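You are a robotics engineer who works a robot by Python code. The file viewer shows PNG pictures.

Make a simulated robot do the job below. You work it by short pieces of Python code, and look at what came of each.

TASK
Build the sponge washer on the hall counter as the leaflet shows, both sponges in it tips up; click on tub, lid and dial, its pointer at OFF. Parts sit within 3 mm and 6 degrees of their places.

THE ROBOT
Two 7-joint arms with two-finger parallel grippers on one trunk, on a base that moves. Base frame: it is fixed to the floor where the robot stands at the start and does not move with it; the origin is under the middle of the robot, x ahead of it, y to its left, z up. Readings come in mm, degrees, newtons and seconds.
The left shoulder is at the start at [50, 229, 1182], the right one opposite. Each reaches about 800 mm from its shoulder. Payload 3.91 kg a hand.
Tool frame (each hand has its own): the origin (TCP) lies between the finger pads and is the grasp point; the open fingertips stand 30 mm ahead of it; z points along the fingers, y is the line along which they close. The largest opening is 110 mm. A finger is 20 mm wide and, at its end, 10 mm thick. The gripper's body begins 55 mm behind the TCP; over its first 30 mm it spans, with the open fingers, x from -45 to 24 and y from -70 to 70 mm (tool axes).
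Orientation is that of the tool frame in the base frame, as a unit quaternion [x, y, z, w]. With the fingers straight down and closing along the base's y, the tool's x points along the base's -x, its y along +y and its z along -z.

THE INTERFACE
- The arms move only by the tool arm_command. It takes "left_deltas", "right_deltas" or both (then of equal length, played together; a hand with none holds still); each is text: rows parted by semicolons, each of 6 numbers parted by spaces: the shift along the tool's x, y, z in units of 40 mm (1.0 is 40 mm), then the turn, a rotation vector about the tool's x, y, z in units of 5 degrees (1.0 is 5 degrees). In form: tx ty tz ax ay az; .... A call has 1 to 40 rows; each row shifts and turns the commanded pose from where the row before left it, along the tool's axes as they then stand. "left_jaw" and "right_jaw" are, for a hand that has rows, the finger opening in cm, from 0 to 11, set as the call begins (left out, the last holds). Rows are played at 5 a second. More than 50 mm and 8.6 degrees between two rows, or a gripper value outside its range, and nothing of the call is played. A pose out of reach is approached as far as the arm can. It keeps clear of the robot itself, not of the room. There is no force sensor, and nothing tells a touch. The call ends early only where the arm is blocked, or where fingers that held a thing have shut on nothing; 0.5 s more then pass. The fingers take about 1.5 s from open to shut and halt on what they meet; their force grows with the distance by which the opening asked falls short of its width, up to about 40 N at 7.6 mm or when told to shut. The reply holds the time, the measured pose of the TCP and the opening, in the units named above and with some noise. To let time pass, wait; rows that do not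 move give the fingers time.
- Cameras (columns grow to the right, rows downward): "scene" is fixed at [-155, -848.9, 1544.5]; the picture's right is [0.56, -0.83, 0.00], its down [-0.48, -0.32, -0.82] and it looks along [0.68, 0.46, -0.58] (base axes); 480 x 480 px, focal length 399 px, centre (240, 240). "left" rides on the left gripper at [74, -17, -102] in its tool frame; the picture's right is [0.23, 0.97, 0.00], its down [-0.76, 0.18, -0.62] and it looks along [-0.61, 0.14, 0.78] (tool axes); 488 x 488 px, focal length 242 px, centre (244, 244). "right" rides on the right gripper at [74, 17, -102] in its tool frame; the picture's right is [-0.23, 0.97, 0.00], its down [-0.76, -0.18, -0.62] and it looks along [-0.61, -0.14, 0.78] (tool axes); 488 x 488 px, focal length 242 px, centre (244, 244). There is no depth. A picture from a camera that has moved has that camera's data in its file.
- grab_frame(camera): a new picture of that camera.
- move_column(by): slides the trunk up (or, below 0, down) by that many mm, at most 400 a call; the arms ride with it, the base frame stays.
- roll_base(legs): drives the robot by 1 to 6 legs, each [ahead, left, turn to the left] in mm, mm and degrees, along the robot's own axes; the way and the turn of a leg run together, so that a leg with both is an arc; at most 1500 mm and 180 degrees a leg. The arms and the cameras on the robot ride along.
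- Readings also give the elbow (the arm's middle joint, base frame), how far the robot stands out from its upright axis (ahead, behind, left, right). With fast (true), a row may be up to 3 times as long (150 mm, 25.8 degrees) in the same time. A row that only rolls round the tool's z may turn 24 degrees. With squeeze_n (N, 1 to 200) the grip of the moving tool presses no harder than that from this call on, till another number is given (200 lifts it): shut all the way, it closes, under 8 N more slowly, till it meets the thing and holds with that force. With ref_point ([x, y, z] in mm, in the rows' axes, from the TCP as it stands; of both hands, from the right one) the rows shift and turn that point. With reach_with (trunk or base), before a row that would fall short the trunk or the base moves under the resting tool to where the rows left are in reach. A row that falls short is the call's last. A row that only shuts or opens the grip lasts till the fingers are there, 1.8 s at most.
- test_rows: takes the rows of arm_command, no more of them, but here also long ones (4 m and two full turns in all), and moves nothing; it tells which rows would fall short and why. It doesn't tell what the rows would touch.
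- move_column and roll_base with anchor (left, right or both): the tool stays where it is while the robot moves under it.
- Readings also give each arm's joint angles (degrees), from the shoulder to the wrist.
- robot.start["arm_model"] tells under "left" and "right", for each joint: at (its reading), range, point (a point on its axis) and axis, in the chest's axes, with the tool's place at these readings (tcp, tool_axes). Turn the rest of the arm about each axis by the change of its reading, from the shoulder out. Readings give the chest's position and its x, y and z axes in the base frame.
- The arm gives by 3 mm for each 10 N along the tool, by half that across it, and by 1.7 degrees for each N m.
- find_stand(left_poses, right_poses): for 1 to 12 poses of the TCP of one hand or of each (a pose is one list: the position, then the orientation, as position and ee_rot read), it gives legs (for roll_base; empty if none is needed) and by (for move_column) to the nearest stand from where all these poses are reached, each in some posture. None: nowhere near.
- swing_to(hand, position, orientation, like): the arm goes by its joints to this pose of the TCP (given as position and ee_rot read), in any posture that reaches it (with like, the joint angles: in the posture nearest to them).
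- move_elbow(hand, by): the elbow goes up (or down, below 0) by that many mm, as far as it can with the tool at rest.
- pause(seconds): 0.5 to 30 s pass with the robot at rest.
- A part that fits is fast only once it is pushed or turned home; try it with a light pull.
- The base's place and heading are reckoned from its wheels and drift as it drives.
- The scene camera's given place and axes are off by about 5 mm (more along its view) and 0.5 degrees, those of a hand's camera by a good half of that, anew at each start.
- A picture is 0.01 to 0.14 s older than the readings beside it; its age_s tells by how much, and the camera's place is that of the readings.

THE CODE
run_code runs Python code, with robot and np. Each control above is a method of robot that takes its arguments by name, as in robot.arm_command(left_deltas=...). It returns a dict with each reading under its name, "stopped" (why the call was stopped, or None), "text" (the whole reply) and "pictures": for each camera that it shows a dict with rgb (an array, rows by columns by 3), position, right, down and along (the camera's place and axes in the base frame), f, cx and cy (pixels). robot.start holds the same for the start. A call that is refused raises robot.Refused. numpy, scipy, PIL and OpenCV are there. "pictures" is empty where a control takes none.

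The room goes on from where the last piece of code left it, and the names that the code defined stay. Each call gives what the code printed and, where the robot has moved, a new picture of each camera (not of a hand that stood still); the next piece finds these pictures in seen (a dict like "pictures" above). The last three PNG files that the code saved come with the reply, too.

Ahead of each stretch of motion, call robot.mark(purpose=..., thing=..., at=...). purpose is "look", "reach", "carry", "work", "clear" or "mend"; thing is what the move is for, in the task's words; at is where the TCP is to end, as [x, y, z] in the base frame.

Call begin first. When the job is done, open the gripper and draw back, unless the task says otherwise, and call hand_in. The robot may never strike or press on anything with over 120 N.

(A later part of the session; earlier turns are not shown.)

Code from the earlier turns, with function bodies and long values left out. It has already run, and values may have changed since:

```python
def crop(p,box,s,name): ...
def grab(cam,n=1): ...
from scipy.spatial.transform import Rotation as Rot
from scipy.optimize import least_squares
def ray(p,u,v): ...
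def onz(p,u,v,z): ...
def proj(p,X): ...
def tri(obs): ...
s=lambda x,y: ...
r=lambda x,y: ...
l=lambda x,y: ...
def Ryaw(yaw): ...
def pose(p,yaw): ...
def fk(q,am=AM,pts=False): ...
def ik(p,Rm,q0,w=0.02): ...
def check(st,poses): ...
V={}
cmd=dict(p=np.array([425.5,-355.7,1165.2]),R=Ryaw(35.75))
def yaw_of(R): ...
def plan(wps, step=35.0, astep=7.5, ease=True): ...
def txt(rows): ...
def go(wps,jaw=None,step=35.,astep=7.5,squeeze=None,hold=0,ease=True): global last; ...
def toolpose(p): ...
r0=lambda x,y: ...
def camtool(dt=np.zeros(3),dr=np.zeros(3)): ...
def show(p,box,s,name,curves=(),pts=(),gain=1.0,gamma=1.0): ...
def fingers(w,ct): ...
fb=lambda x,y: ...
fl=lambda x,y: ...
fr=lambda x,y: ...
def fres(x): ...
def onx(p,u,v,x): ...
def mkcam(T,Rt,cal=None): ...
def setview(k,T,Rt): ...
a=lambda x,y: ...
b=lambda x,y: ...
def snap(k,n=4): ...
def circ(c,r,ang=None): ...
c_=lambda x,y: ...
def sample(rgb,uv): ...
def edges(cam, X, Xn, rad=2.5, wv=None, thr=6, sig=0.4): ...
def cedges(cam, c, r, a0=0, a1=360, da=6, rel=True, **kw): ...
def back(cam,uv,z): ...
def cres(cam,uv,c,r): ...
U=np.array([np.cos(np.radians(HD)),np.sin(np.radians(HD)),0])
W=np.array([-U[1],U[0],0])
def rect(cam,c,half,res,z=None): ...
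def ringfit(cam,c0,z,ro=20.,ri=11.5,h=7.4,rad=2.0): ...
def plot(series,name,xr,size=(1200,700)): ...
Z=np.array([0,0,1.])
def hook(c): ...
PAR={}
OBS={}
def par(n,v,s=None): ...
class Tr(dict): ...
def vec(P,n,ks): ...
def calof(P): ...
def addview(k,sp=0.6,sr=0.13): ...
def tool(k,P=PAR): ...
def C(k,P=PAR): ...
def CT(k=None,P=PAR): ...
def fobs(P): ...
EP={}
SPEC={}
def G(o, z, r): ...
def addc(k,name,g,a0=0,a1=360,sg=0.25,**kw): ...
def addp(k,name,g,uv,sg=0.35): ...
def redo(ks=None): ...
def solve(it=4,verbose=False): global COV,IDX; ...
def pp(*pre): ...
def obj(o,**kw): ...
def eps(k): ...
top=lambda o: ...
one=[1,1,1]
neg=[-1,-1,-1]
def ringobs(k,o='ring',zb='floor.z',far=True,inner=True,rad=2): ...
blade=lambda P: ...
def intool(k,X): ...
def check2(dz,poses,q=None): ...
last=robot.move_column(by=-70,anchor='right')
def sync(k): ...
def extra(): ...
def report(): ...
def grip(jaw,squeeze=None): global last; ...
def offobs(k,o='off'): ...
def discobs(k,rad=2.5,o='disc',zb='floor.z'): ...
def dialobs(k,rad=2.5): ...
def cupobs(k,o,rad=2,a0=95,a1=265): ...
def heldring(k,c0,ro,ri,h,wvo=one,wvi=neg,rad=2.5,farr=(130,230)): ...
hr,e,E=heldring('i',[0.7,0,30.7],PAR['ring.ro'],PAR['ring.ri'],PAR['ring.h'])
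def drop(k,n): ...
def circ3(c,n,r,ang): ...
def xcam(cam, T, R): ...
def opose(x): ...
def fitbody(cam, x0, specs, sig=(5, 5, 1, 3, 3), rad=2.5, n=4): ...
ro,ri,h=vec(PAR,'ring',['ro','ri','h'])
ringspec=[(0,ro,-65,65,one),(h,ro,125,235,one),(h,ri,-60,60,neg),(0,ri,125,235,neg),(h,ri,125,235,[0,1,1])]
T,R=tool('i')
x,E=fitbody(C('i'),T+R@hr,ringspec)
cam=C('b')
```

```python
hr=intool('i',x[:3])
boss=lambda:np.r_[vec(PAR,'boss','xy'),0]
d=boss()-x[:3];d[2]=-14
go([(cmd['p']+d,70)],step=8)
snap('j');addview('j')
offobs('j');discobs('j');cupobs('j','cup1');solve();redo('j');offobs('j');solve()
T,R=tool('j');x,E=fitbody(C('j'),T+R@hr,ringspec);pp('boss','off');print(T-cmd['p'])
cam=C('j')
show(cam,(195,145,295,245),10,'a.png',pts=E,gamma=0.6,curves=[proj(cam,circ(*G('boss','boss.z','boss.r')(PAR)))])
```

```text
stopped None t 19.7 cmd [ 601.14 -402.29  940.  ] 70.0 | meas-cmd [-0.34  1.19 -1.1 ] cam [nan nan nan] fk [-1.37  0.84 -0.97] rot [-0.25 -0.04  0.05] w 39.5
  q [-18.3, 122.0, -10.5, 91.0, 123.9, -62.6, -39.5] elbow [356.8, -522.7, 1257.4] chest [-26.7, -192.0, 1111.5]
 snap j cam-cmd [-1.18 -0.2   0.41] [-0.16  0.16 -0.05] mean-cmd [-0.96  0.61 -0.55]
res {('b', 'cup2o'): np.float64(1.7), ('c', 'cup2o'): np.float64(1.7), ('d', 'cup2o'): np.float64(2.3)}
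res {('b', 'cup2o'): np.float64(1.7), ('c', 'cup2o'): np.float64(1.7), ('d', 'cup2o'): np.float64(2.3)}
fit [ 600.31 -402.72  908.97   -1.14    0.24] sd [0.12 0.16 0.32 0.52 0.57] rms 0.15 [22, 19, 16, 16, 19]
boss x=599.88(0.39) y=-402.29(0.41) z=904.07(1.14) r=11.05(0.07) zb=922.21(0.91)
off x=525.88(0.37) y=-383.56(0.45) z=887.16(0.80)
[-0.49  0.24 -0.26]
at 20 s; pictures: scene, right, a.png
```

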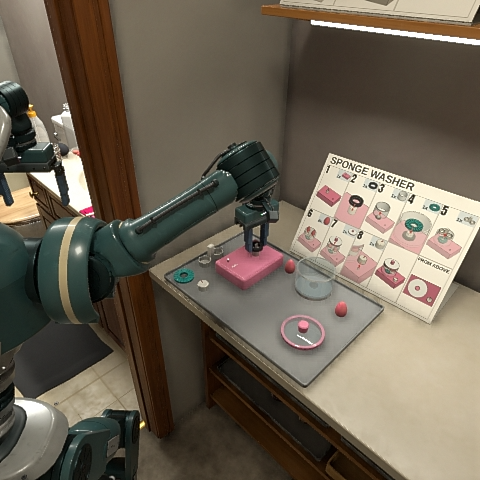

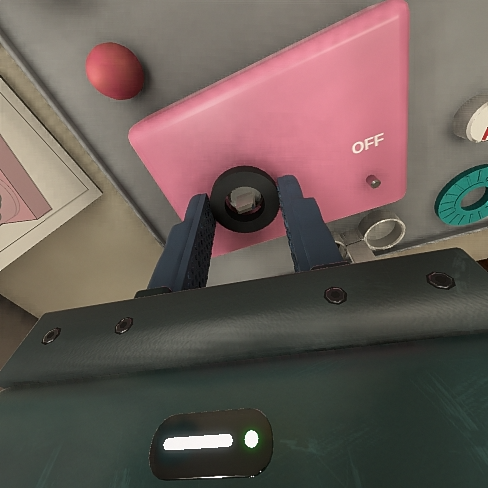

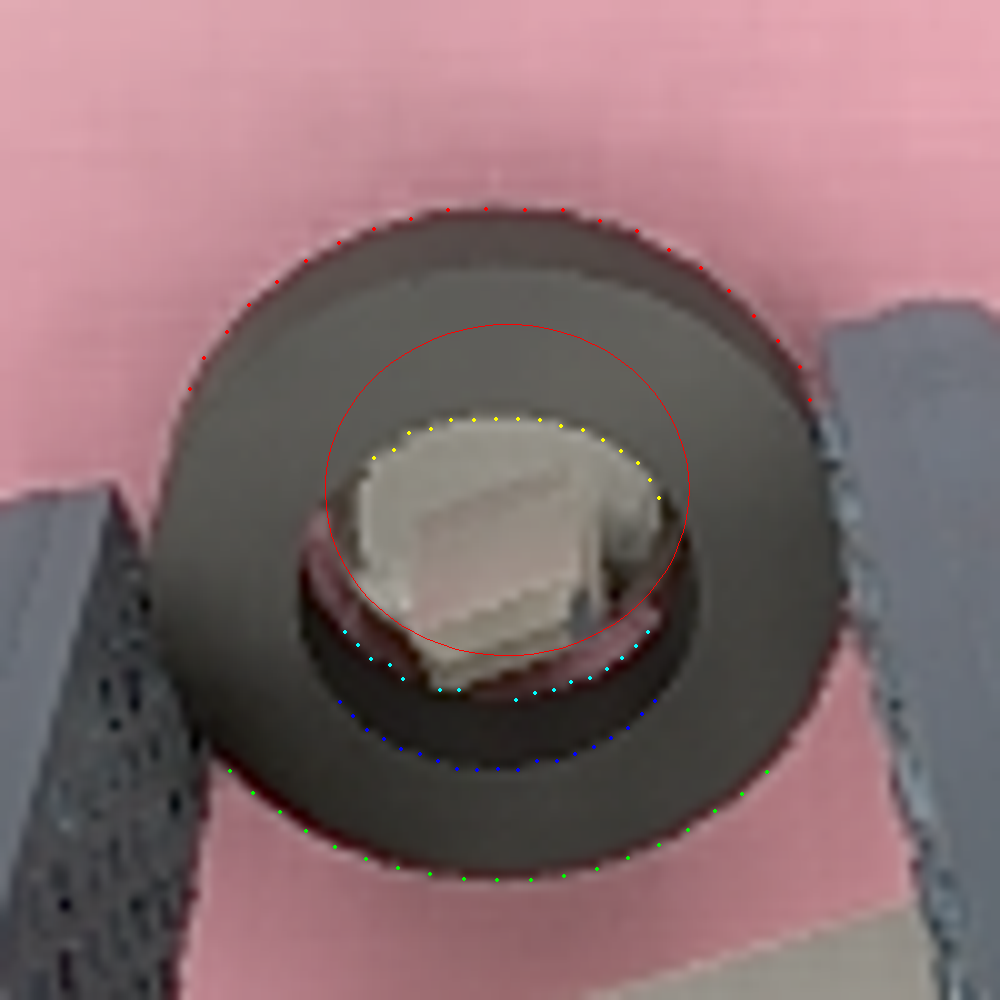

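```python
d=(boss()-x[:3])*0.9;d[2]=0
p0=cmd['p'].copy()
go([(p0+d-2*Z,70),(p0+d-22.5*Z,70)],step=5)
snap('k');addview('k')
offobs('k');solve();discobs('k');cupobs('k','cup1');solve();redo('k');offobs('k');solve()
T,R=tool('k');x,E=fitbody(C('k'),T+R@hr,ringspec[:3]);pp('boss','off');print(T-cmd['p'],intool('k',x[:3]),hr)
cam=C('k')
show(cam,(195,145,295,245),10,'a.png',pts=E,gamma=0.6,curves=[proj(cam,circ(*G('boss','boss.z','boss.r')(PAR)))])
```

```text
stopped None t 21.2 cmd [ 600.75 -401.9   917.5 ] 70.0 | meas-cmd [-0.25  0.2  -0.3 ] cam [nan nan nan] fk [0.53 1.19 0.2 ] rot [-0.09 -0.07  0.05] w 39.5
  q [-21.3, 121.2, -10.2, 91.1, 123.3, -59.5, -39.2] elbow [367.3, -525.7, 1250.9] chest [-25.7, -191.3, 1110.6]
 snap k cam-cmd [0.93 0.42 0.35] [-0.15 -0.02 -0.06] mean-cmd [0.4  0.6  0.08]
res {('b', 'cup2o'): np.float64(1.7), ('c', 'cup2o'): np.float64(1.7), ('d', 'cup2o'): np.float64(2.3)}
res {('b', 'cup2o'): np.float64(1.7), ('c', 'cup2o'): np.float64(1.8), ('d', 'cup2o'): np.float64(2.3), ('j', 'dot'): np.float64(1.6)}
res {('b', 'cup2o'): np.float64(1.7), ('c', 'cup2o'): np.float64(1.8), ('d', 'cup2o'): np.float64(2.3), ('j', 'dot'): np.float64(1.6), ('k', 'dot'): np.float64(1.5), ('k', 'cup1o'): np.float64(1.9)}
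fit [ 600.07 -401.82  886.65    0.07    0.01] sd [0.13 0.18 0.35 0.57 0.62] rms 0.15 [22, 17, 20]
boss x=599.99(0.37) y=-402.33(0.40) z=904.25(1.12) r=11.05(0.07) zb=922.34(0.90)
off x=526.04(0.35) y=-383.66(0.44) z=887.37(0.77)
[-0.4   0.52  0.07] [ 0.57  0.11 30.92] [ 0.7   0.13 30.78]
at 21 s; pictures: scene, right, a.png
```

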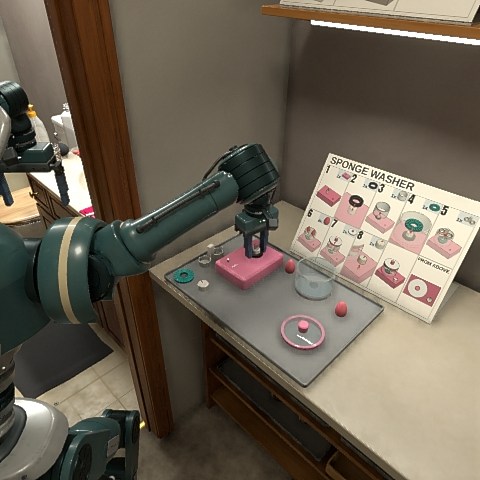

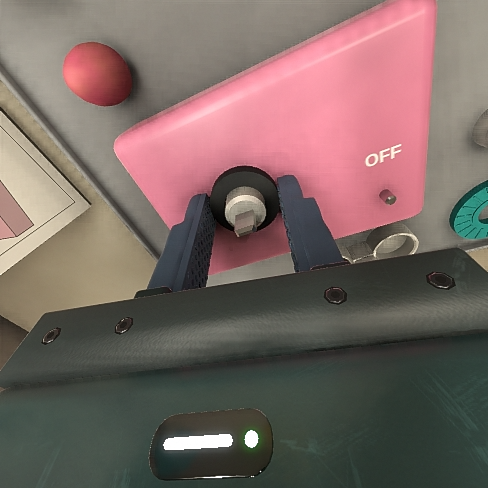

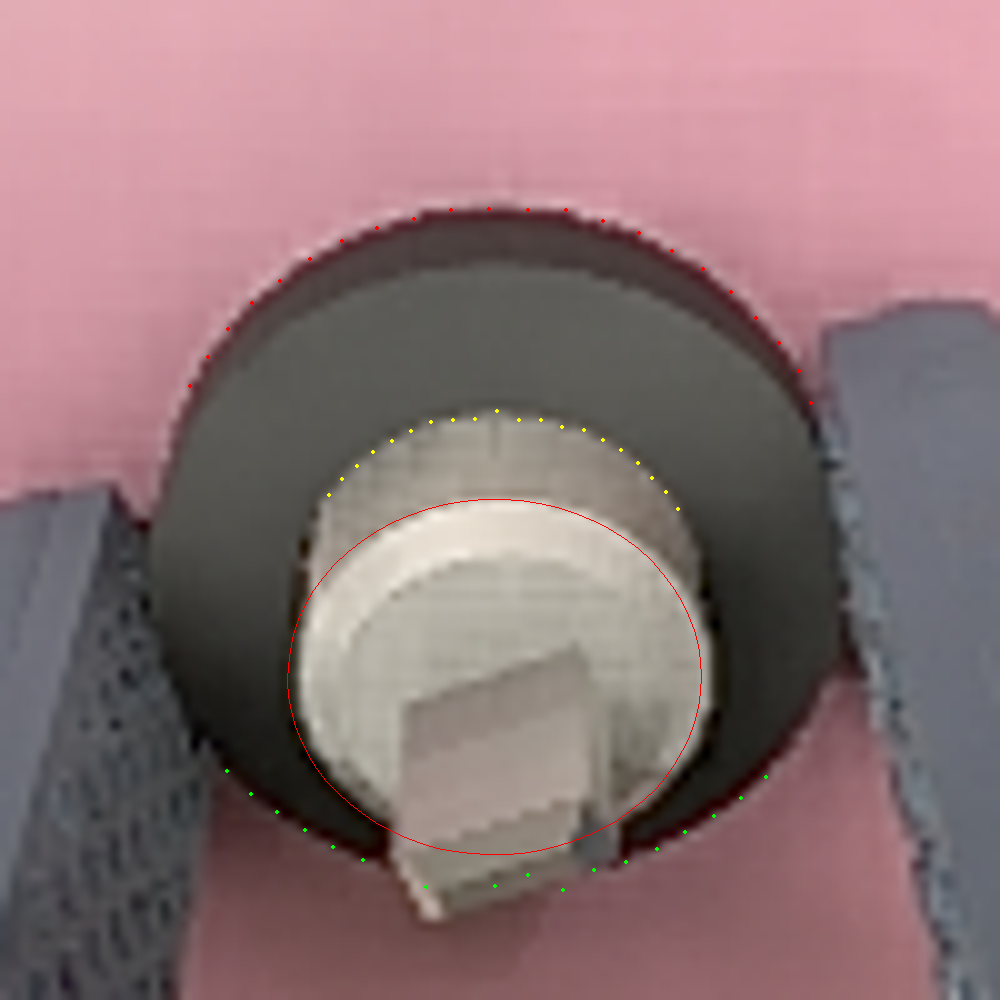

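```python
addc('k','bosst',G('boss','boss.z','boss.r'),80,125,wv=neg,rad=2.5,da=4)
addc('k','bosst2',G('boss','boss.z','boss.r'),235,280,wv=neg,rad=2.5,da=4)
addc('k','bosst3',G('boss','boss.z','boss.r'),-50,50,wv=neg,rad=2.)
par('boss.zt',907);par('boss.rt',8.5)
addc('k','bosstt',G('boss','boss.zt','boss.rt'),-30,70,wv=one,rad=2.)
solve();redo('k');solve();pp('boss','off','pin','cal')
ca=C('a');q=lambda x,y:(x/6,125+y/6)
topp=np.array([q(177,240),q(215,150),q(300,110),q(400,133),q(500,195),q(570,280),q(607,380),q(590,440),q(470,492),q(350,455),q(230,350)])
botp=np.array([q(370,62),q(450,45),q(550,75),q(630,135),q(685,210),q(703,280),q(693,335)])
def f(x): return np.r_[cres(ca,topp,np.r_[x[:2],845.3+x[3]],x[2]),cres(ca,botp,np.r_[x[:2],845.3],x[2])]
s_=least_squares(f,[610,-580,48,60]);print(s_.x,s_.fun);tubx=s_.x
print('hole',back(ca,q(505,238),848))
show(ca,(0,120,160,220),8,'a.png',curves=[proj(ca,circ([*tubx[:2],845.3+tubx[3]],tubx[2])),proj(ca,circ([*tubx[:2],845.3],tubx[2])),proj(ca,circ([*tubx[:2],848],11.5))])
print('sp1',tri([(C('a'),396/3,584/3),(C('i'),124,69),(C('k'),97.5,73.5)]))
print('sp2',back(ca,(38/3,332/3),862),'lid',back(ca,(92/3,108/3),875))
```

```text
res {('b', 'dot'): np.float64(1.5), ('i', 'dot'): np.float64(1.5), ('b', 'cup2o'): np.float64(1.7), ('c', 'cup2o'): np.float64(1.8), ('d', 'cup2o'): np.float64(2.3), ('j', 'dot'): np.float64(1.6), ('k', 'dot'): np.float64(1.5), ('k', 'cup1o'): np.float64(1.9)}
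res {('b', 'dot'): np.float64(1.5), ('i', 'dot'): np.float64(1.5), ('b', 'cup2o'): np.float64(1.7), ('c', 'cup2o'): np.float64(1.8), ('d', 'cup2o'): np.float64(2.3), ('j', 'dot'): np.float64(1.6), ('k', 'cup1o'): np.float64(1.8)}
boss x=599.85(0.35) y=-402.19(0.39) z=904.31(0.79) r=11.01(0.05) zb=922.27(0.86) zt=906.35(0.89) rt=8.97(0.20)
off x=525.99(0.34) y=-383.52(0.43) z=887.11(0.76)
pin x=529.75(0.36) y=-359.20(0.48) z=893.04(0.90)
cal cx=-6.44(0.38) cy=-1.51(0.24) cz=4.38(0.66) ra=0.08(0.07) rb=-0.22(0.09) rc=0.04(0.10) f=241.92(0.54)
[ 610.44 -576.96   50.41   60.92] [ 0.07 -1.14  0.89  0.37 -0.1  -0.86 -0.18 -0.19  0.52  0.23 -0.55  0.63  0.24 -0.1  -0.23  0.08  0.14  0.37]
hole [[ 612.57 -579.63  848.  ]]
sp1 (array([ 633.7 , -494.19,  857.63]), [array([-0.35, -0.13]), array([0.05, 0.73]), array([0.84, 0.38])])
sp2 [[ 557.11 -670.19  862.  ]] lid [[ 449.43 -626.87  875.  ]]
at 21 s; pictures: a.png
```

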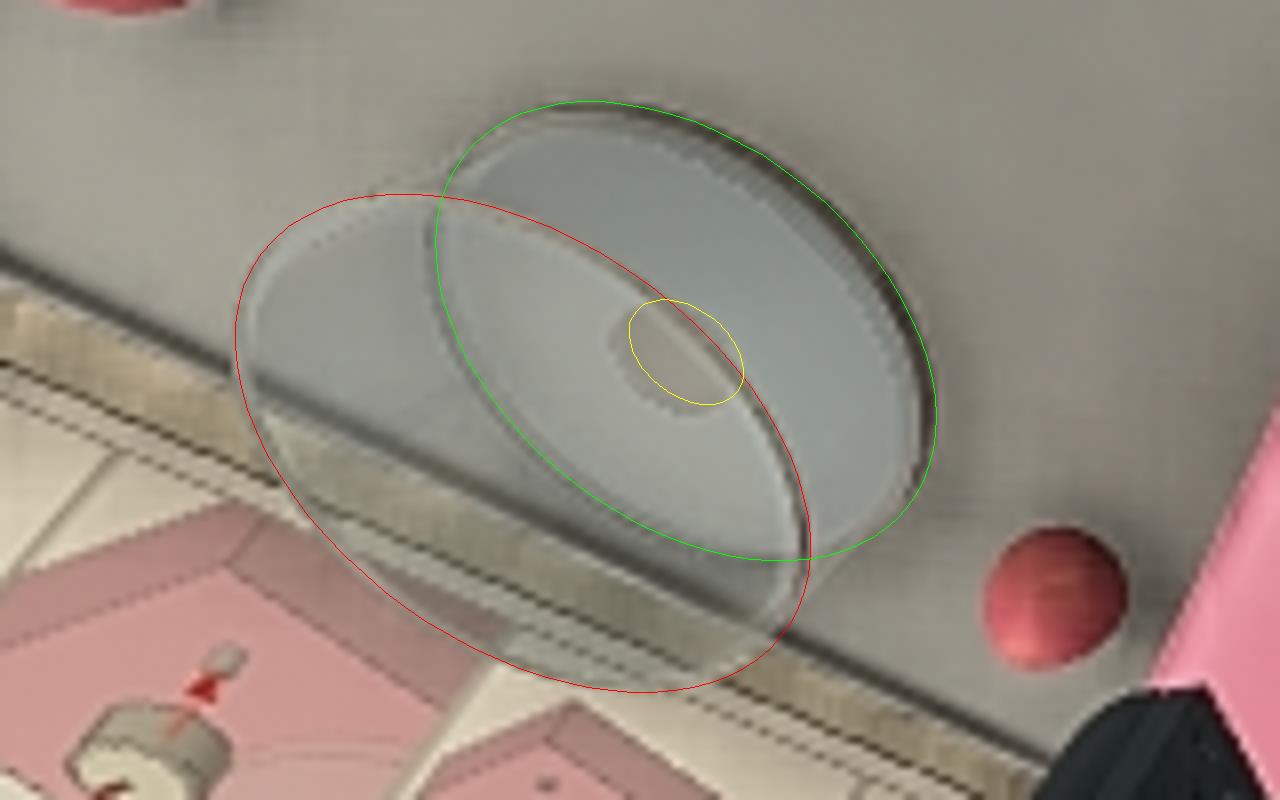

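```python
robot.mark(purpose="clear",thing="seal ring",at=[602,-425,975])
grip(50)
go([(cmd['p']+35*Z,70),((602,-425,975),68)],jaw=110,step=25)
snap('l');addview('l')
robot.mark(purpose="reach",thing="tub",at=[610.5,-577,900])
go([((608,-540,975),62),((610.5,-577,955),60)],step=35)
snap('m');addview('m')
show(C('l'),(100,60,440,300),4,'a.png')
show(C('m'),(60,30,440,310),4,'b.png')
```

```text
stopped None t 21.7 cmd [ 600.75 -401.9   917.5 ] 70.0 | meas-cmd [ 0.25 -1.   -0.1 ] cam [nan nan nan] fk [ 0.21  0.75 -1.47] rot [-0.09 -0.07  0.05] w 50.4
  q [-21.4, 121.2, -10.3, 91.2, 123.2, -59.4, -39.1] elbow [367.3, -525.7, 1250.9] chest [-25.3, -191.3, 1110.5]
stopped None t 22.9 cmd [ 602. -425.  975.] 68.0 | meas-cmd [0.4 0.5 0.8] cam [nan nan nan] fk [ 0.15  1.67 -0.55] rot [ 0.06 -0.1   0.14] w 109.6
  q [-10.5, 123.2, -15.3, 89.3, 126.1, -67.1, -42.2] elbow [342.6, -533.5, 1270.5] chest [-25.3, -191.3, 1110.4]
 snap l cam-cmd [0.56 0.61 0.87] [ 0.13 -0.04  0.17] mean-cmd [0.37 0.92 0.37]
stopped None t 24.5 cmd [ 610.5 -577.   955. ] 60.0 | meas-cmd [-0.8 -0.1 -0.6] cam [nan nan nan] fk [-0.36  0.63 -0.47] rot [ 0.31 -0.08  0.16] w 109.6
  q [3.8, 115.0, -35.9, 72.3, 125.6, -71.0, -57.3] elbow [320.2, -573.3, 1231.0] chest [-25.3, -191.3, 1110.2]
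 snap m cam-cmd [-0.94  0.86  0.25] [ 0.34 -0.02  0.3 ] mean-cmd [-0.7   0.46 -0.27]
at 25 s; pictures: scene, right, a.png, b.png
```

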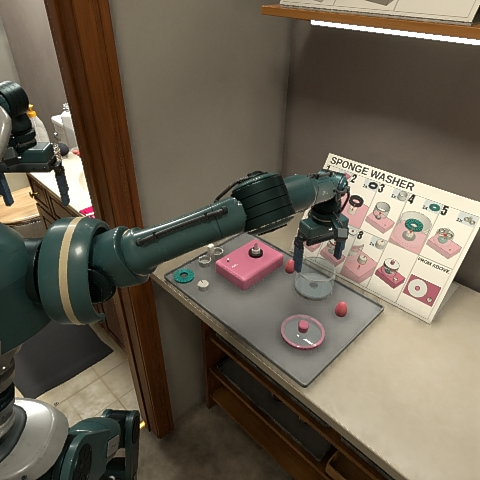

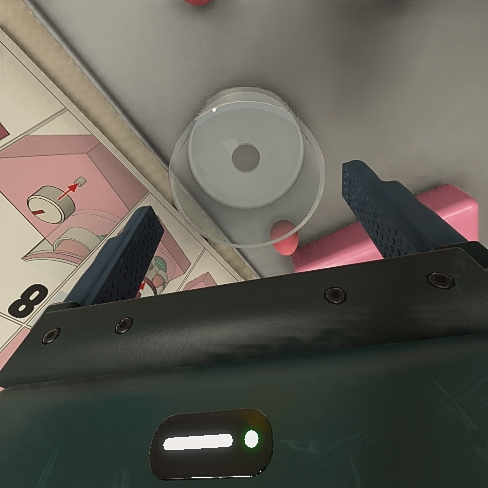

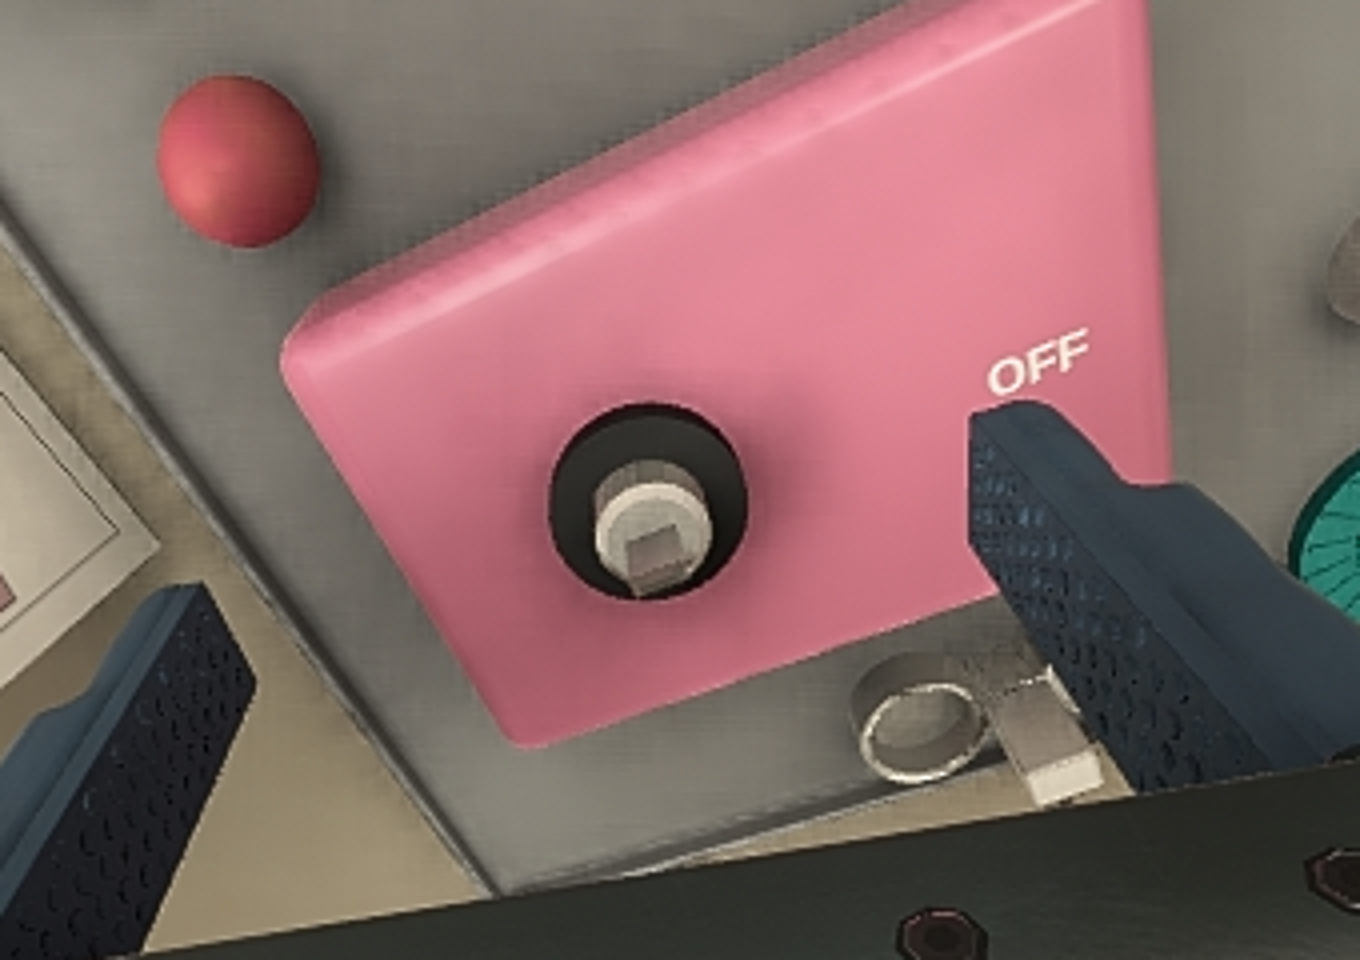

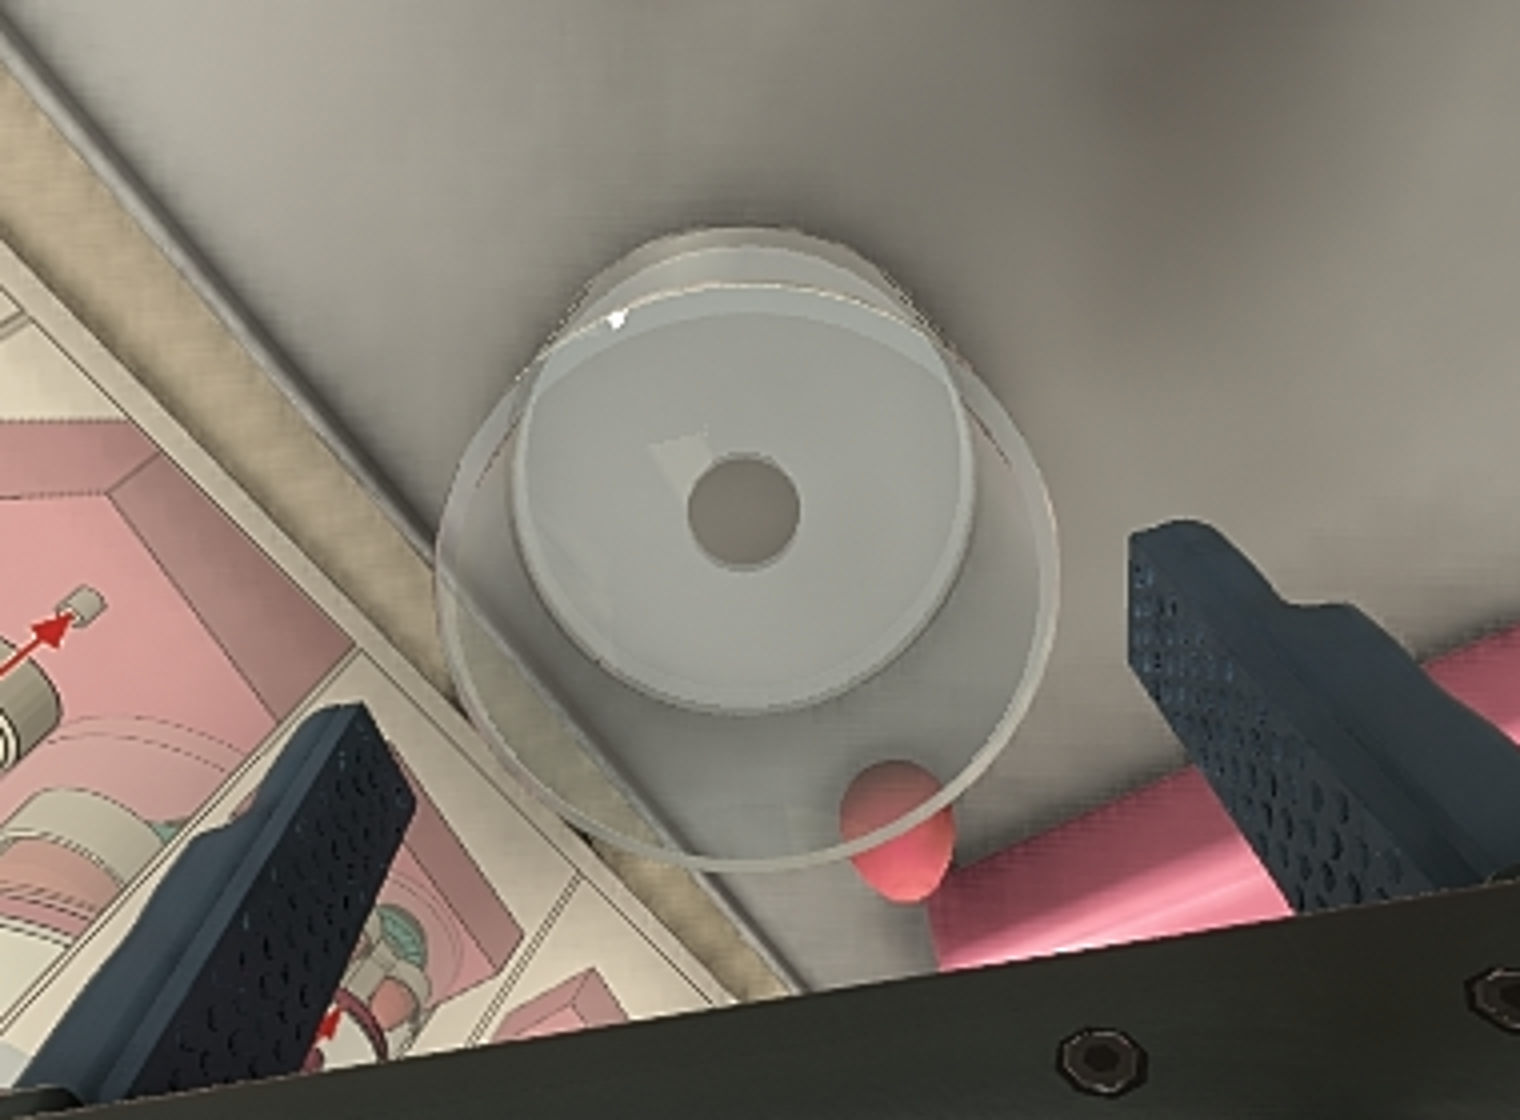

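```python
offobs('l');cupobs('l','cup2')
obj('ring3',x=599.9,y=-402.1,z=887.1)
r3t=lambda P:P['ring3.z']+P['ring.h']
addc('l','r3ob',G('ring3','ring3.z','ring.ro'),-70,70,wv=one);addc('l','r3ot',G('ring3',r3t,'ring.ro'),100,160,wv=one);addc('l','r3ot2',G('ring3',r3t,'ring.ro'),200,260,wv=one)
addc('l','bosst',G('boss','boss.z','boss.r'),-130,130,wv=neg,rad=2)
obj('tub',x=610.5,y=-577,h=60.5,ro=50,ri=47,rh=11.6,zf=4)
tf=lambda P:P['floor.z']+P['tub.zf']
m_=lambda x,y:(60+x/4,30+y/4)
def addcp(k,name,g,uv,sg=.5):
    uv=np.array(uv,float);EP[(k,name)]=uv;OBS[(k,name)]=lambda P:cres(C(k,P),uv,*g(P))/sg
addcp('a','tubt',G('tub',top('tub'),'tub.ro'),topp,.8);addcp('a','tubb',G('tub','floor.z','tub.ro'),botp,.8)
addcp('m','tubt',G('tub',top('tub'),'tub.ro'),[m_(*p) for p in[(745,284),(1061,580),(436,590),(750,873),(520,375),(980,385),(960,795),(520,785)]],.8)
addcp('m','tubb',G('tub','floor.z','tub.ro'),[m_(*p) for p in[(740,225),(620,260),(860,256)]],.8)
addcp('m','tubh',G('tub',tf,'tub.rh'),[m_(*p) for p in[(688,512),(801,512),(744,453),(744,575)]],.8)
solve()
addc('m','tubt',G('tub',top('tub'),'tub.ro'),70,290,wv=neg,rad=1.5,thr=4)
addc('m','tubti',G('tub',top('tub'),'tub.ri'),90,270,wv=one,rad=1.5,thr=4)
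addc('m','tubti2',G('tub',top('tub'),'tub.ri'),-40,40,wv=[-1,1,1],rad=2,thr=.5)
addc('m','tubh',G('tub',tf,'tub.rh'),-90,90,wv=one,rad=1.5)
addc('m','tubh2',G('tub','floor.z','tub.rh'),110,250,wv=one,rad=1.5)
addc('m','tubb',G('tub','floor.z','tub.ro'),-45,45,wv=neg,rad=1.5)
addc('m','tubf',G('tub',tf,'tub.ro'),90,270,wv=neg,rad=2)
solve();redo('lm');solve();pp('tub','floor','boss','ring3','off','vm','vl')
show(C('m'),(160,75,335,255),7,'a.png',pts=eps('m'))
show(C('l'),(225,150,305,220),12,'b.png',pts=eps('l'))
print(tool('m')[0]-cmd['p'])
```

```text
res {('b', 'dot'): np.float64(1.5), ('i', 'dot'): np.float64(1.5), ('b', 'cup2o'): np.float64(1.7), ('c', 'cup2o'): np.float64(1.8), ('d', 'cup2o'): np.float64(2.3), ('j', 'dot'): np.float64(1.6), ('k', 'cup1o'): np.float64(1.7), ('l', 'off'): np.float64(12.9)}
res {('b', 'dot'): np.float64(1.5), ('b', 'cup2o'): np.float64(1.7), ('c', 'cup2o'): np.float64(1.7), ('d', 'cup2o'): np.float64(2.3), ('j', 'dot'): np.float64(1.6), ('k', 'cup1o'): np.float64(1.7), ('l', 'off'): np.float64(12.8), ('m', 'tubb'): np.float64(1.8), ('m', 'tubti2'): np.float64(2.2)}
res {('b', 'dot'): np.float64(1.5), ('i', 'dot'): np.float64(1.5), ('b', 'cup2o'): np.float64(1.7), ('c', 'cup2o'): np.float64(1.7), ('d', 'cup2o'): np.float64(2.3), ('j', 'dot'): np.float64(1.6), ('k', 'cup1o'): np.float64(1.7), ('l', 'off'): np.float64(12.8), ('m', 'tubb'): np.float64(2.1)}
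tub x=610.54(0.58) y=-574.98(0.55) h=59.95(0.47) ro=50.48(0.20) ri=47.12(0.19) rh=12.14(0.11) zf=4.63(0.97)
floor z=845.19(0.70)
boss x=600.11(0.31) y=-401.68(0.37) z=904.00(0.76) r=11.02(0.05) zb=921.97(0.85) zt=906.06(0.88) rt=8.98(0.20)
ring3 x=600.37(0.33) y=-401.91(0.50) z=887.28(1.00)
off x=526.35(0.31) y=-382.96(0.40) z=887.07(0.74)
vm x=0.08(0.48) y=-1.37(0.48) z=-0.32(0.53) a=-0.05(0.10) b=0.06(0.10) c=-0.00(0.13)
vl x=-0.58(0.29) y=-0.14(0.32) z=-0.11(0.46) a=-0.05(0.10) b=0.01(0.12) c=-0.05(0.09)
[-0.63 -0.91 -0.6 ]
at 25 s; pictures: a.png, b.png
```

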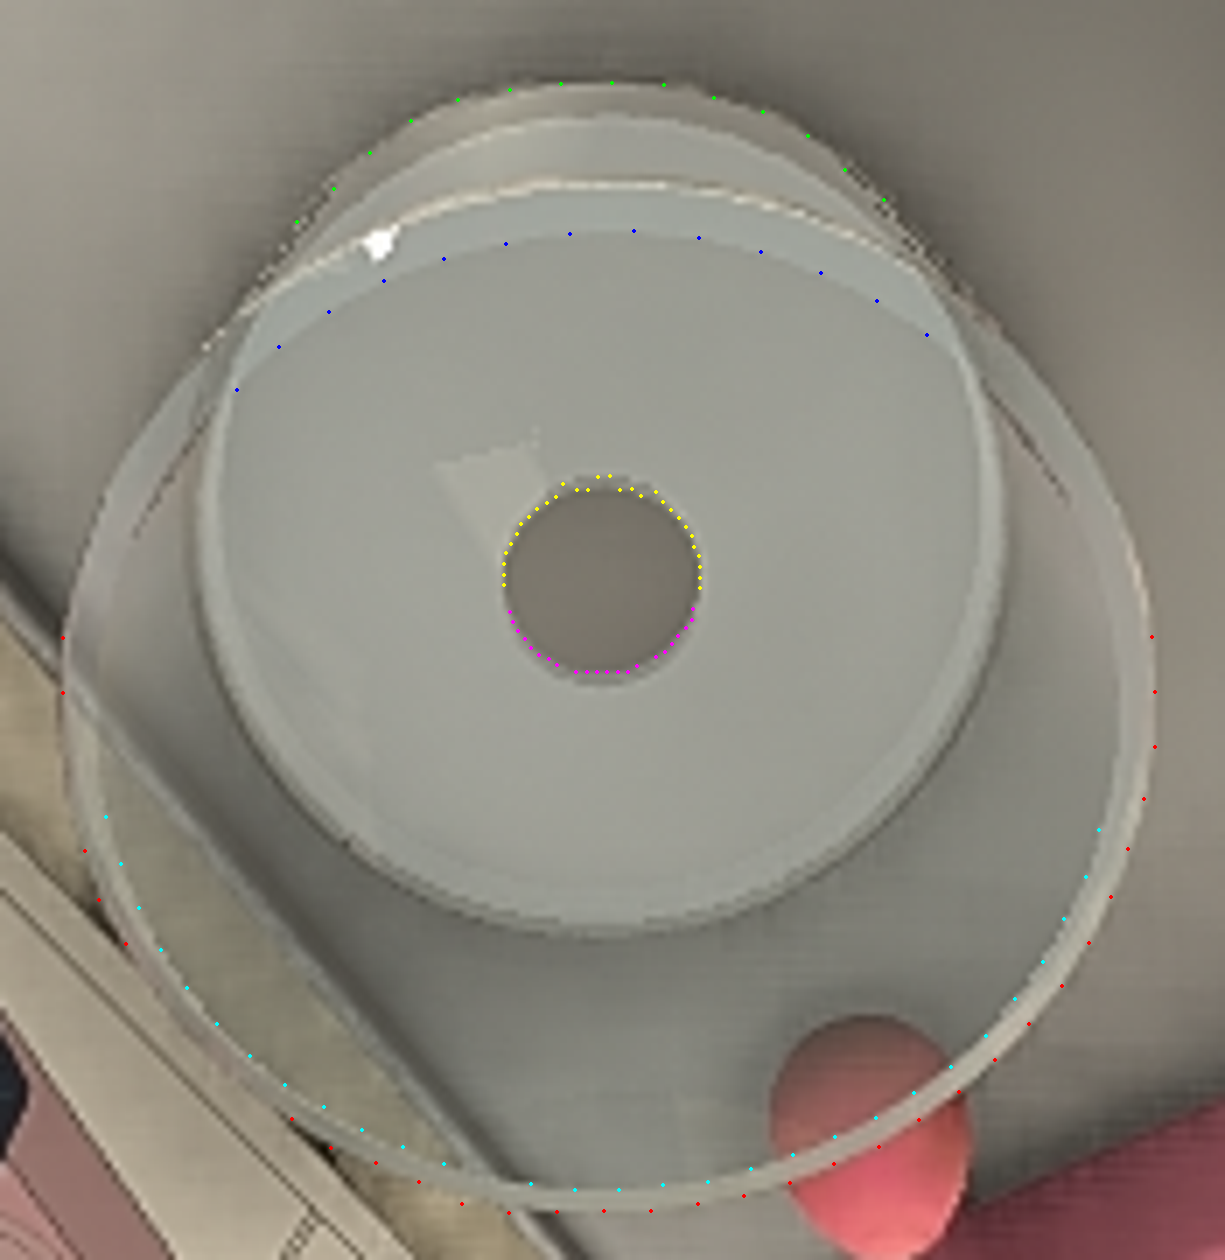

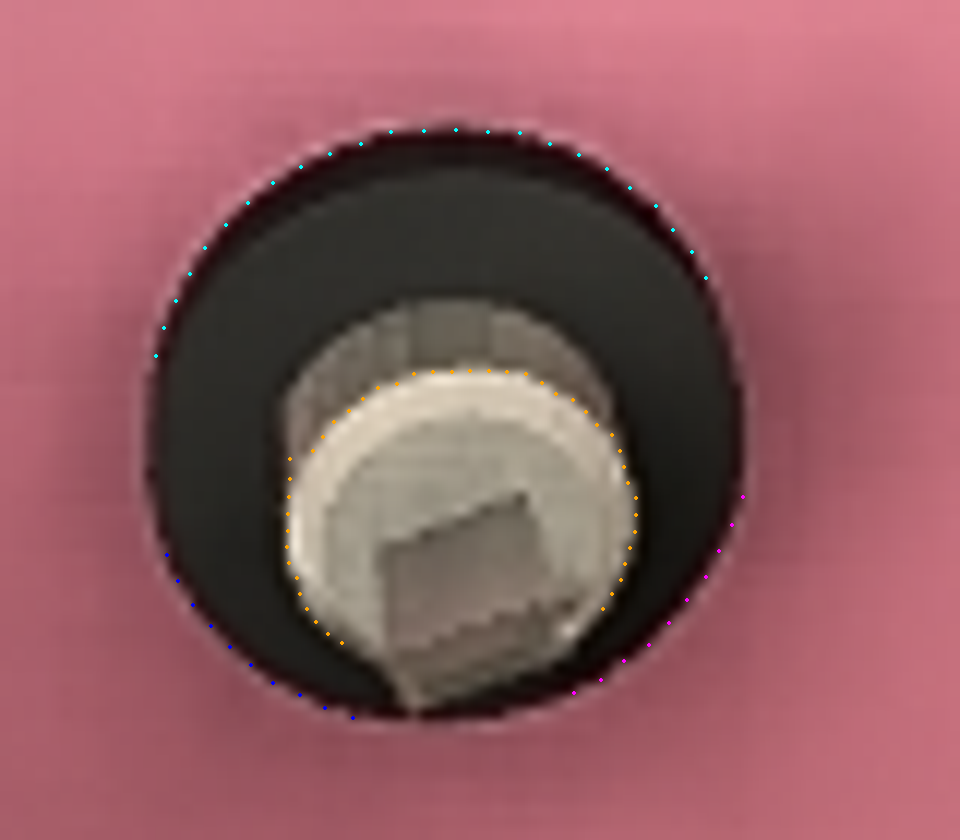

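```python
drop('l','off');drop('m','tubb')
addcp('a','tubt',G('tub',top('tub'),'tub.ro'),topp,2.5);addcp('a','tubb',G('tub','floor.z','tub.ro'),botp,2.5)
_solve=solve
def solve(it=4):
    import io,contextlib
    b=io.StringIO()
    with contextlib.redirect_stdout(b): _solve(it)
    bad={}
    for k,f in OBS.items():
        v=np.sqrt((f(PAR)**2).mean())
        if v>2.4: bad[k]=round(float(v),1)
    if bad: print('bad',bad)
solve();pp('tub','boss')
d=np.r_[vec(PAR,'tub','xy'),900]-tool('m')[0];print(d)
p0=cmd['p'].copy()
go([(p0+d*[1,1,0]-16*Z,60),(p0+d,60)],step=16)
snap('n');addview('n')
def tubobs(k):
    addc(k,'tubt',G('tub',top('tub'),'tub.ro'),-60,60,wv=neg,rad=2,thr=4)
    addc(k,'tubti',G('tub',top('tub'),'tub.ri'),-60,60,wv=one,rad=2,thr=2)
    addc(k,'tubh',G('tub',tf,'tub.rh'),-90,90,wv=one,rad=1.5)
    addc(k,'tubh2',G('tub','floor.z','tub.rh'),110,250,wv=one,rad=1.5)
    addc(k,'tubf',G('tub',tf,'tub.ro'),110,250,wv=neg,rad=2)
tubobs('n');solve();redo('n');solve();pp('tub','floor','vn')
ht=intool('n',np.r_[vec(PAR,'tub','xy'),PAR['floor.z']]);print(ht)
show(C('n'),(120,90,380,310),5,'a.png',pts=eps('n'))
if np.abs(ht[:2]).max()<2: grip(0,30)
```

```text
tub x=610.63(0.66) y=-574.00(0.66) h=59.83(0.50) ro=50.70(0.25) ri=47.41(0.22) rh=12.04(0.11) zf=3.02(0.99)
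boss x=600.06(0.32) y=-401.97(0.38) z=904.16(0.77) r=11.02(0.05) zb=922.12(0.85) zt=906.21(0.88) rt=8.98(0.20)
[  0.81   3.11 -54.61]
stopped None t 25.8 cmd [ 611.31 -573.89  900.39] 60.0 | meas-cmd [-0.21 -1.41 -0.39] cam [nan nan nan] fk [-0.04  0.7  -1.38] rot [ 0.16 -0.04  0.16] w 109.6
  q [0.2, 109.9, -35.8, 72.7, 122.8, -65.1, -55.8] elbow [336.1, -576.9, 1204.5] chest [-25.2, -191.3, 1111.1]
 snap n cam-cmd [0.24 0.07 0.1 ] [0.21 0.02 0.24] mean-cmd [-0.01 -0.22 -0.56]
bad {('n', 'tubti'): 2.7}
bad {('n', 'tubti'): 2.4}
tub x=611.28(0.50) y=-573.67(0.51) h=59.44(0.39) ro=51.13(0.20) ri=47.74(0.19) rh=11.96(0.07) zf=-0.06(0.30)
floor z=845.01(0.71)
vn x=-0.31(0.41) y=-0.07(0.41) z=-1.13(0.39) a=-0.21(0.09) b=0.08(0.09) c=0.00(0.13)
[-0.67 -0.02 53.68]
stopped None t 26.8 cmd [ 611.31 -573.89  900.39] 60.0 | meas-cmd [ 0.19 -0.21  0.81] cam [nan nan nan] fk [-0.43  0.88 -0.94] rot [ 0.06 -0.1   0.16] w 96.8
  q [0.3, 110.0, -35.9, 72.9, 122.7, -65.0, -55.6] elbow [333.2, -581.5, 1208.9] chest [-25.4, -191.3, 1111.1]
at 27 s; pictures: scene, right, a.png
```

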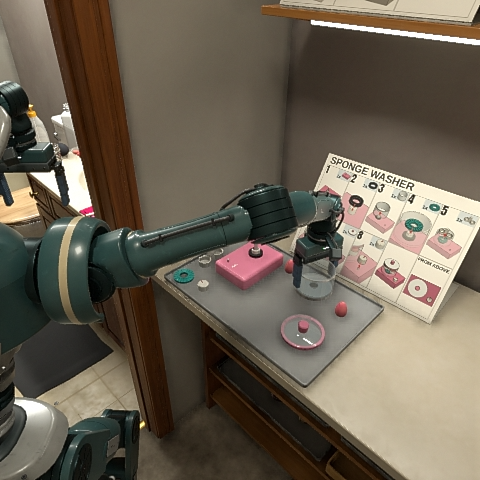

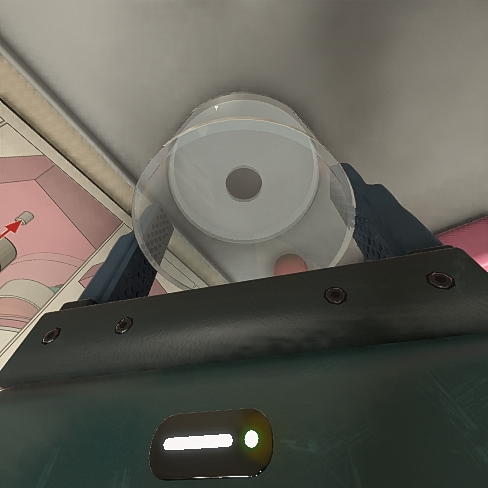

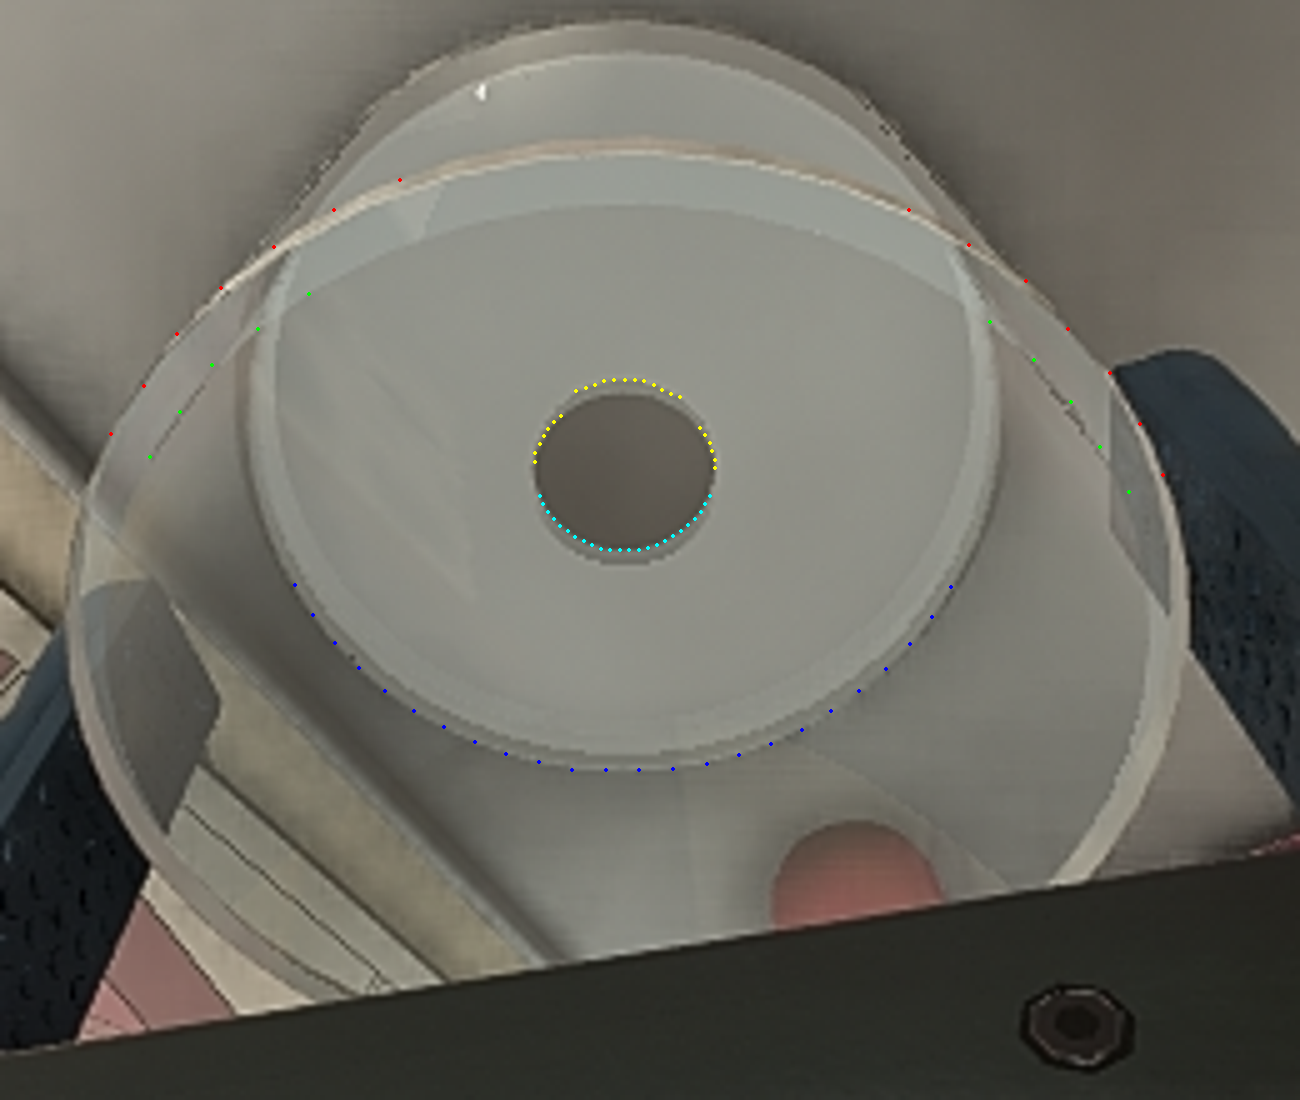

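```python
for k in 'mn':
    for n_ in('tubh','tubh2','tubf','tubt','tubti','tubti2'): drop(k,n_)
n_=lambda x,y:(120+x/5,90+y/5); m7=lambda x,y:(160+x/7,75+y/7)
PAR['tub.zf']=4;par('tub.hc',58.5);par('tub.rb',50)
addcp('n','h1',G('tub','floor.z','tub.rh'),[n_(624,380),n_(625,550),n_(535,465),n_(715,465)],.3)
addcp('n','h2',G('tub',tf,'tub.rh'),[n_(624,394),n_(625,565)],.3)
addcp('m','h1',G('tub','floor.z','tub.rh'),[m7(603,476),m7(603,672),m7(504,575),m7(700,575)],.3)
addcp('m','h2',G('tub',tf,'tub.rh'),[m7(603,489),m7(603,686)],.3)
addcp('n','b1',G('tub','floor.z','tub.rb'),[n_(625,19),n_(625,755)],.4)
addcp('n','b2',G('tub',tf,'tub.rb'),[n_(625,770)],.4)
addcp('m','b1',G('tub','floor.z','tub.rb'),[m7(603,83),m7(603,922)],.4)
addcp('m','b2',G('tub',tf,'tub.rb'),[m7(603,938)],.4)
tc=lambda P:P['floor.z']+P['tub.hc']
addc('m','tubt',G('tub',tc,'tub.ro'),70,290,wv=neg,rad=1.5,thr=4)
addc('m','tubti',G('tub',top('tub'),'tub.ri'),90,270,wv=one,rad=1.5,thr=4)
addc('m','tubti2',G('tub',top('tub'),'tub.ri'),-35,35,wv=[-1,1,1],rad=2,thr=.5)
addc('n','tubti2',G('tub',top('tub'),'tub.ri'),-25,25,wv=[-1,1,1],rad=3,thr=.5,da=4)
addc('n','tubt',G('tub',tc,'tub.ro'),50,110,wv=neg,rad=2.5,thr=4,da=4)
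addc('n','tubt2',G('tub',tc,'tub.ro'),250,310,wv=neg,rad=2.5,thr=4,da=4)
solve();redo('mn');solve();pp('tub','floor','vn','vm','cal')
ht=intool('n',np.r_[vec(PAR,'tub','xy'),PAR['floor.z']]);print(ht)
snap('o')
def tubcurves(cam,x):
    oc=xcam(cam,*opose(np.r_[x,0,0][:5]));P=PAR
    return [proj(oc,circ([0,0,z],r)) for z,r in[(0,P['tub.rh']),(P['tub.zf'],P['tub.rh']),(0,P['tub.rb']),(P['tub.zf'],P['tub.rb']),(P['tub.hc'],P['tub.ro']),(P['tub.h'],P['tub.ri'])]]
tb=np.r_[vec(PAR,'tub','xy'),PAR['floor.z']]
show(C('n'),(120,85,380,305),5,'a.png',curves=tubcurves(C('n'),tb))
show(V['o'],(120,85,380,305),5,'b.png',curves=tubcurves(C('n'),tb))
```

```text
bad {('n', 'b1'): 9.6, ('m', 'b1'): 6.6, ('n', 'tubt'): 2.4}
bad {('n', 'b1'): 11.0, ('m', 'b1'): 7.5}
tub x=611.13(0.50) y=-573.77(0.51) h=60.28(0.39) ro=50.85(0.20) ri=47.54(0.19) rh=11.97(0.08) zf=4.46(0.33) hc=60.22(0.36) rb=48.34(0.30)
floor z=845.08(0.71)
vn x=-0.33(0.42) y=-0.12(0.41) z=-1.36(0.38) a=0.00(0.10) b=0.06(0.10) c=0.00(0.13)
vm x=0.27(0.42) y=-0.46(0.41) z=0.84(0.49) a=-0.04(0.10) b=-0.02(0.10) c=-0.00(0.13)
cal cx=-6.58(0.37) cy=-1.56(0.22) cz=4.58(0.65) ra=0.06(0.06) rb=-0.21(0.08) rc=0.05(0.10) f=242.10(0.52)
[-0.39 -0.01 53.39]
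 snap o cam-cmd [-0.88  0.89  0.75] [ 0.18 -0.07  0.21] mean-cmd [-0.38  0.52  0.21]
at 27 s; pictures: a.png, b.png
```

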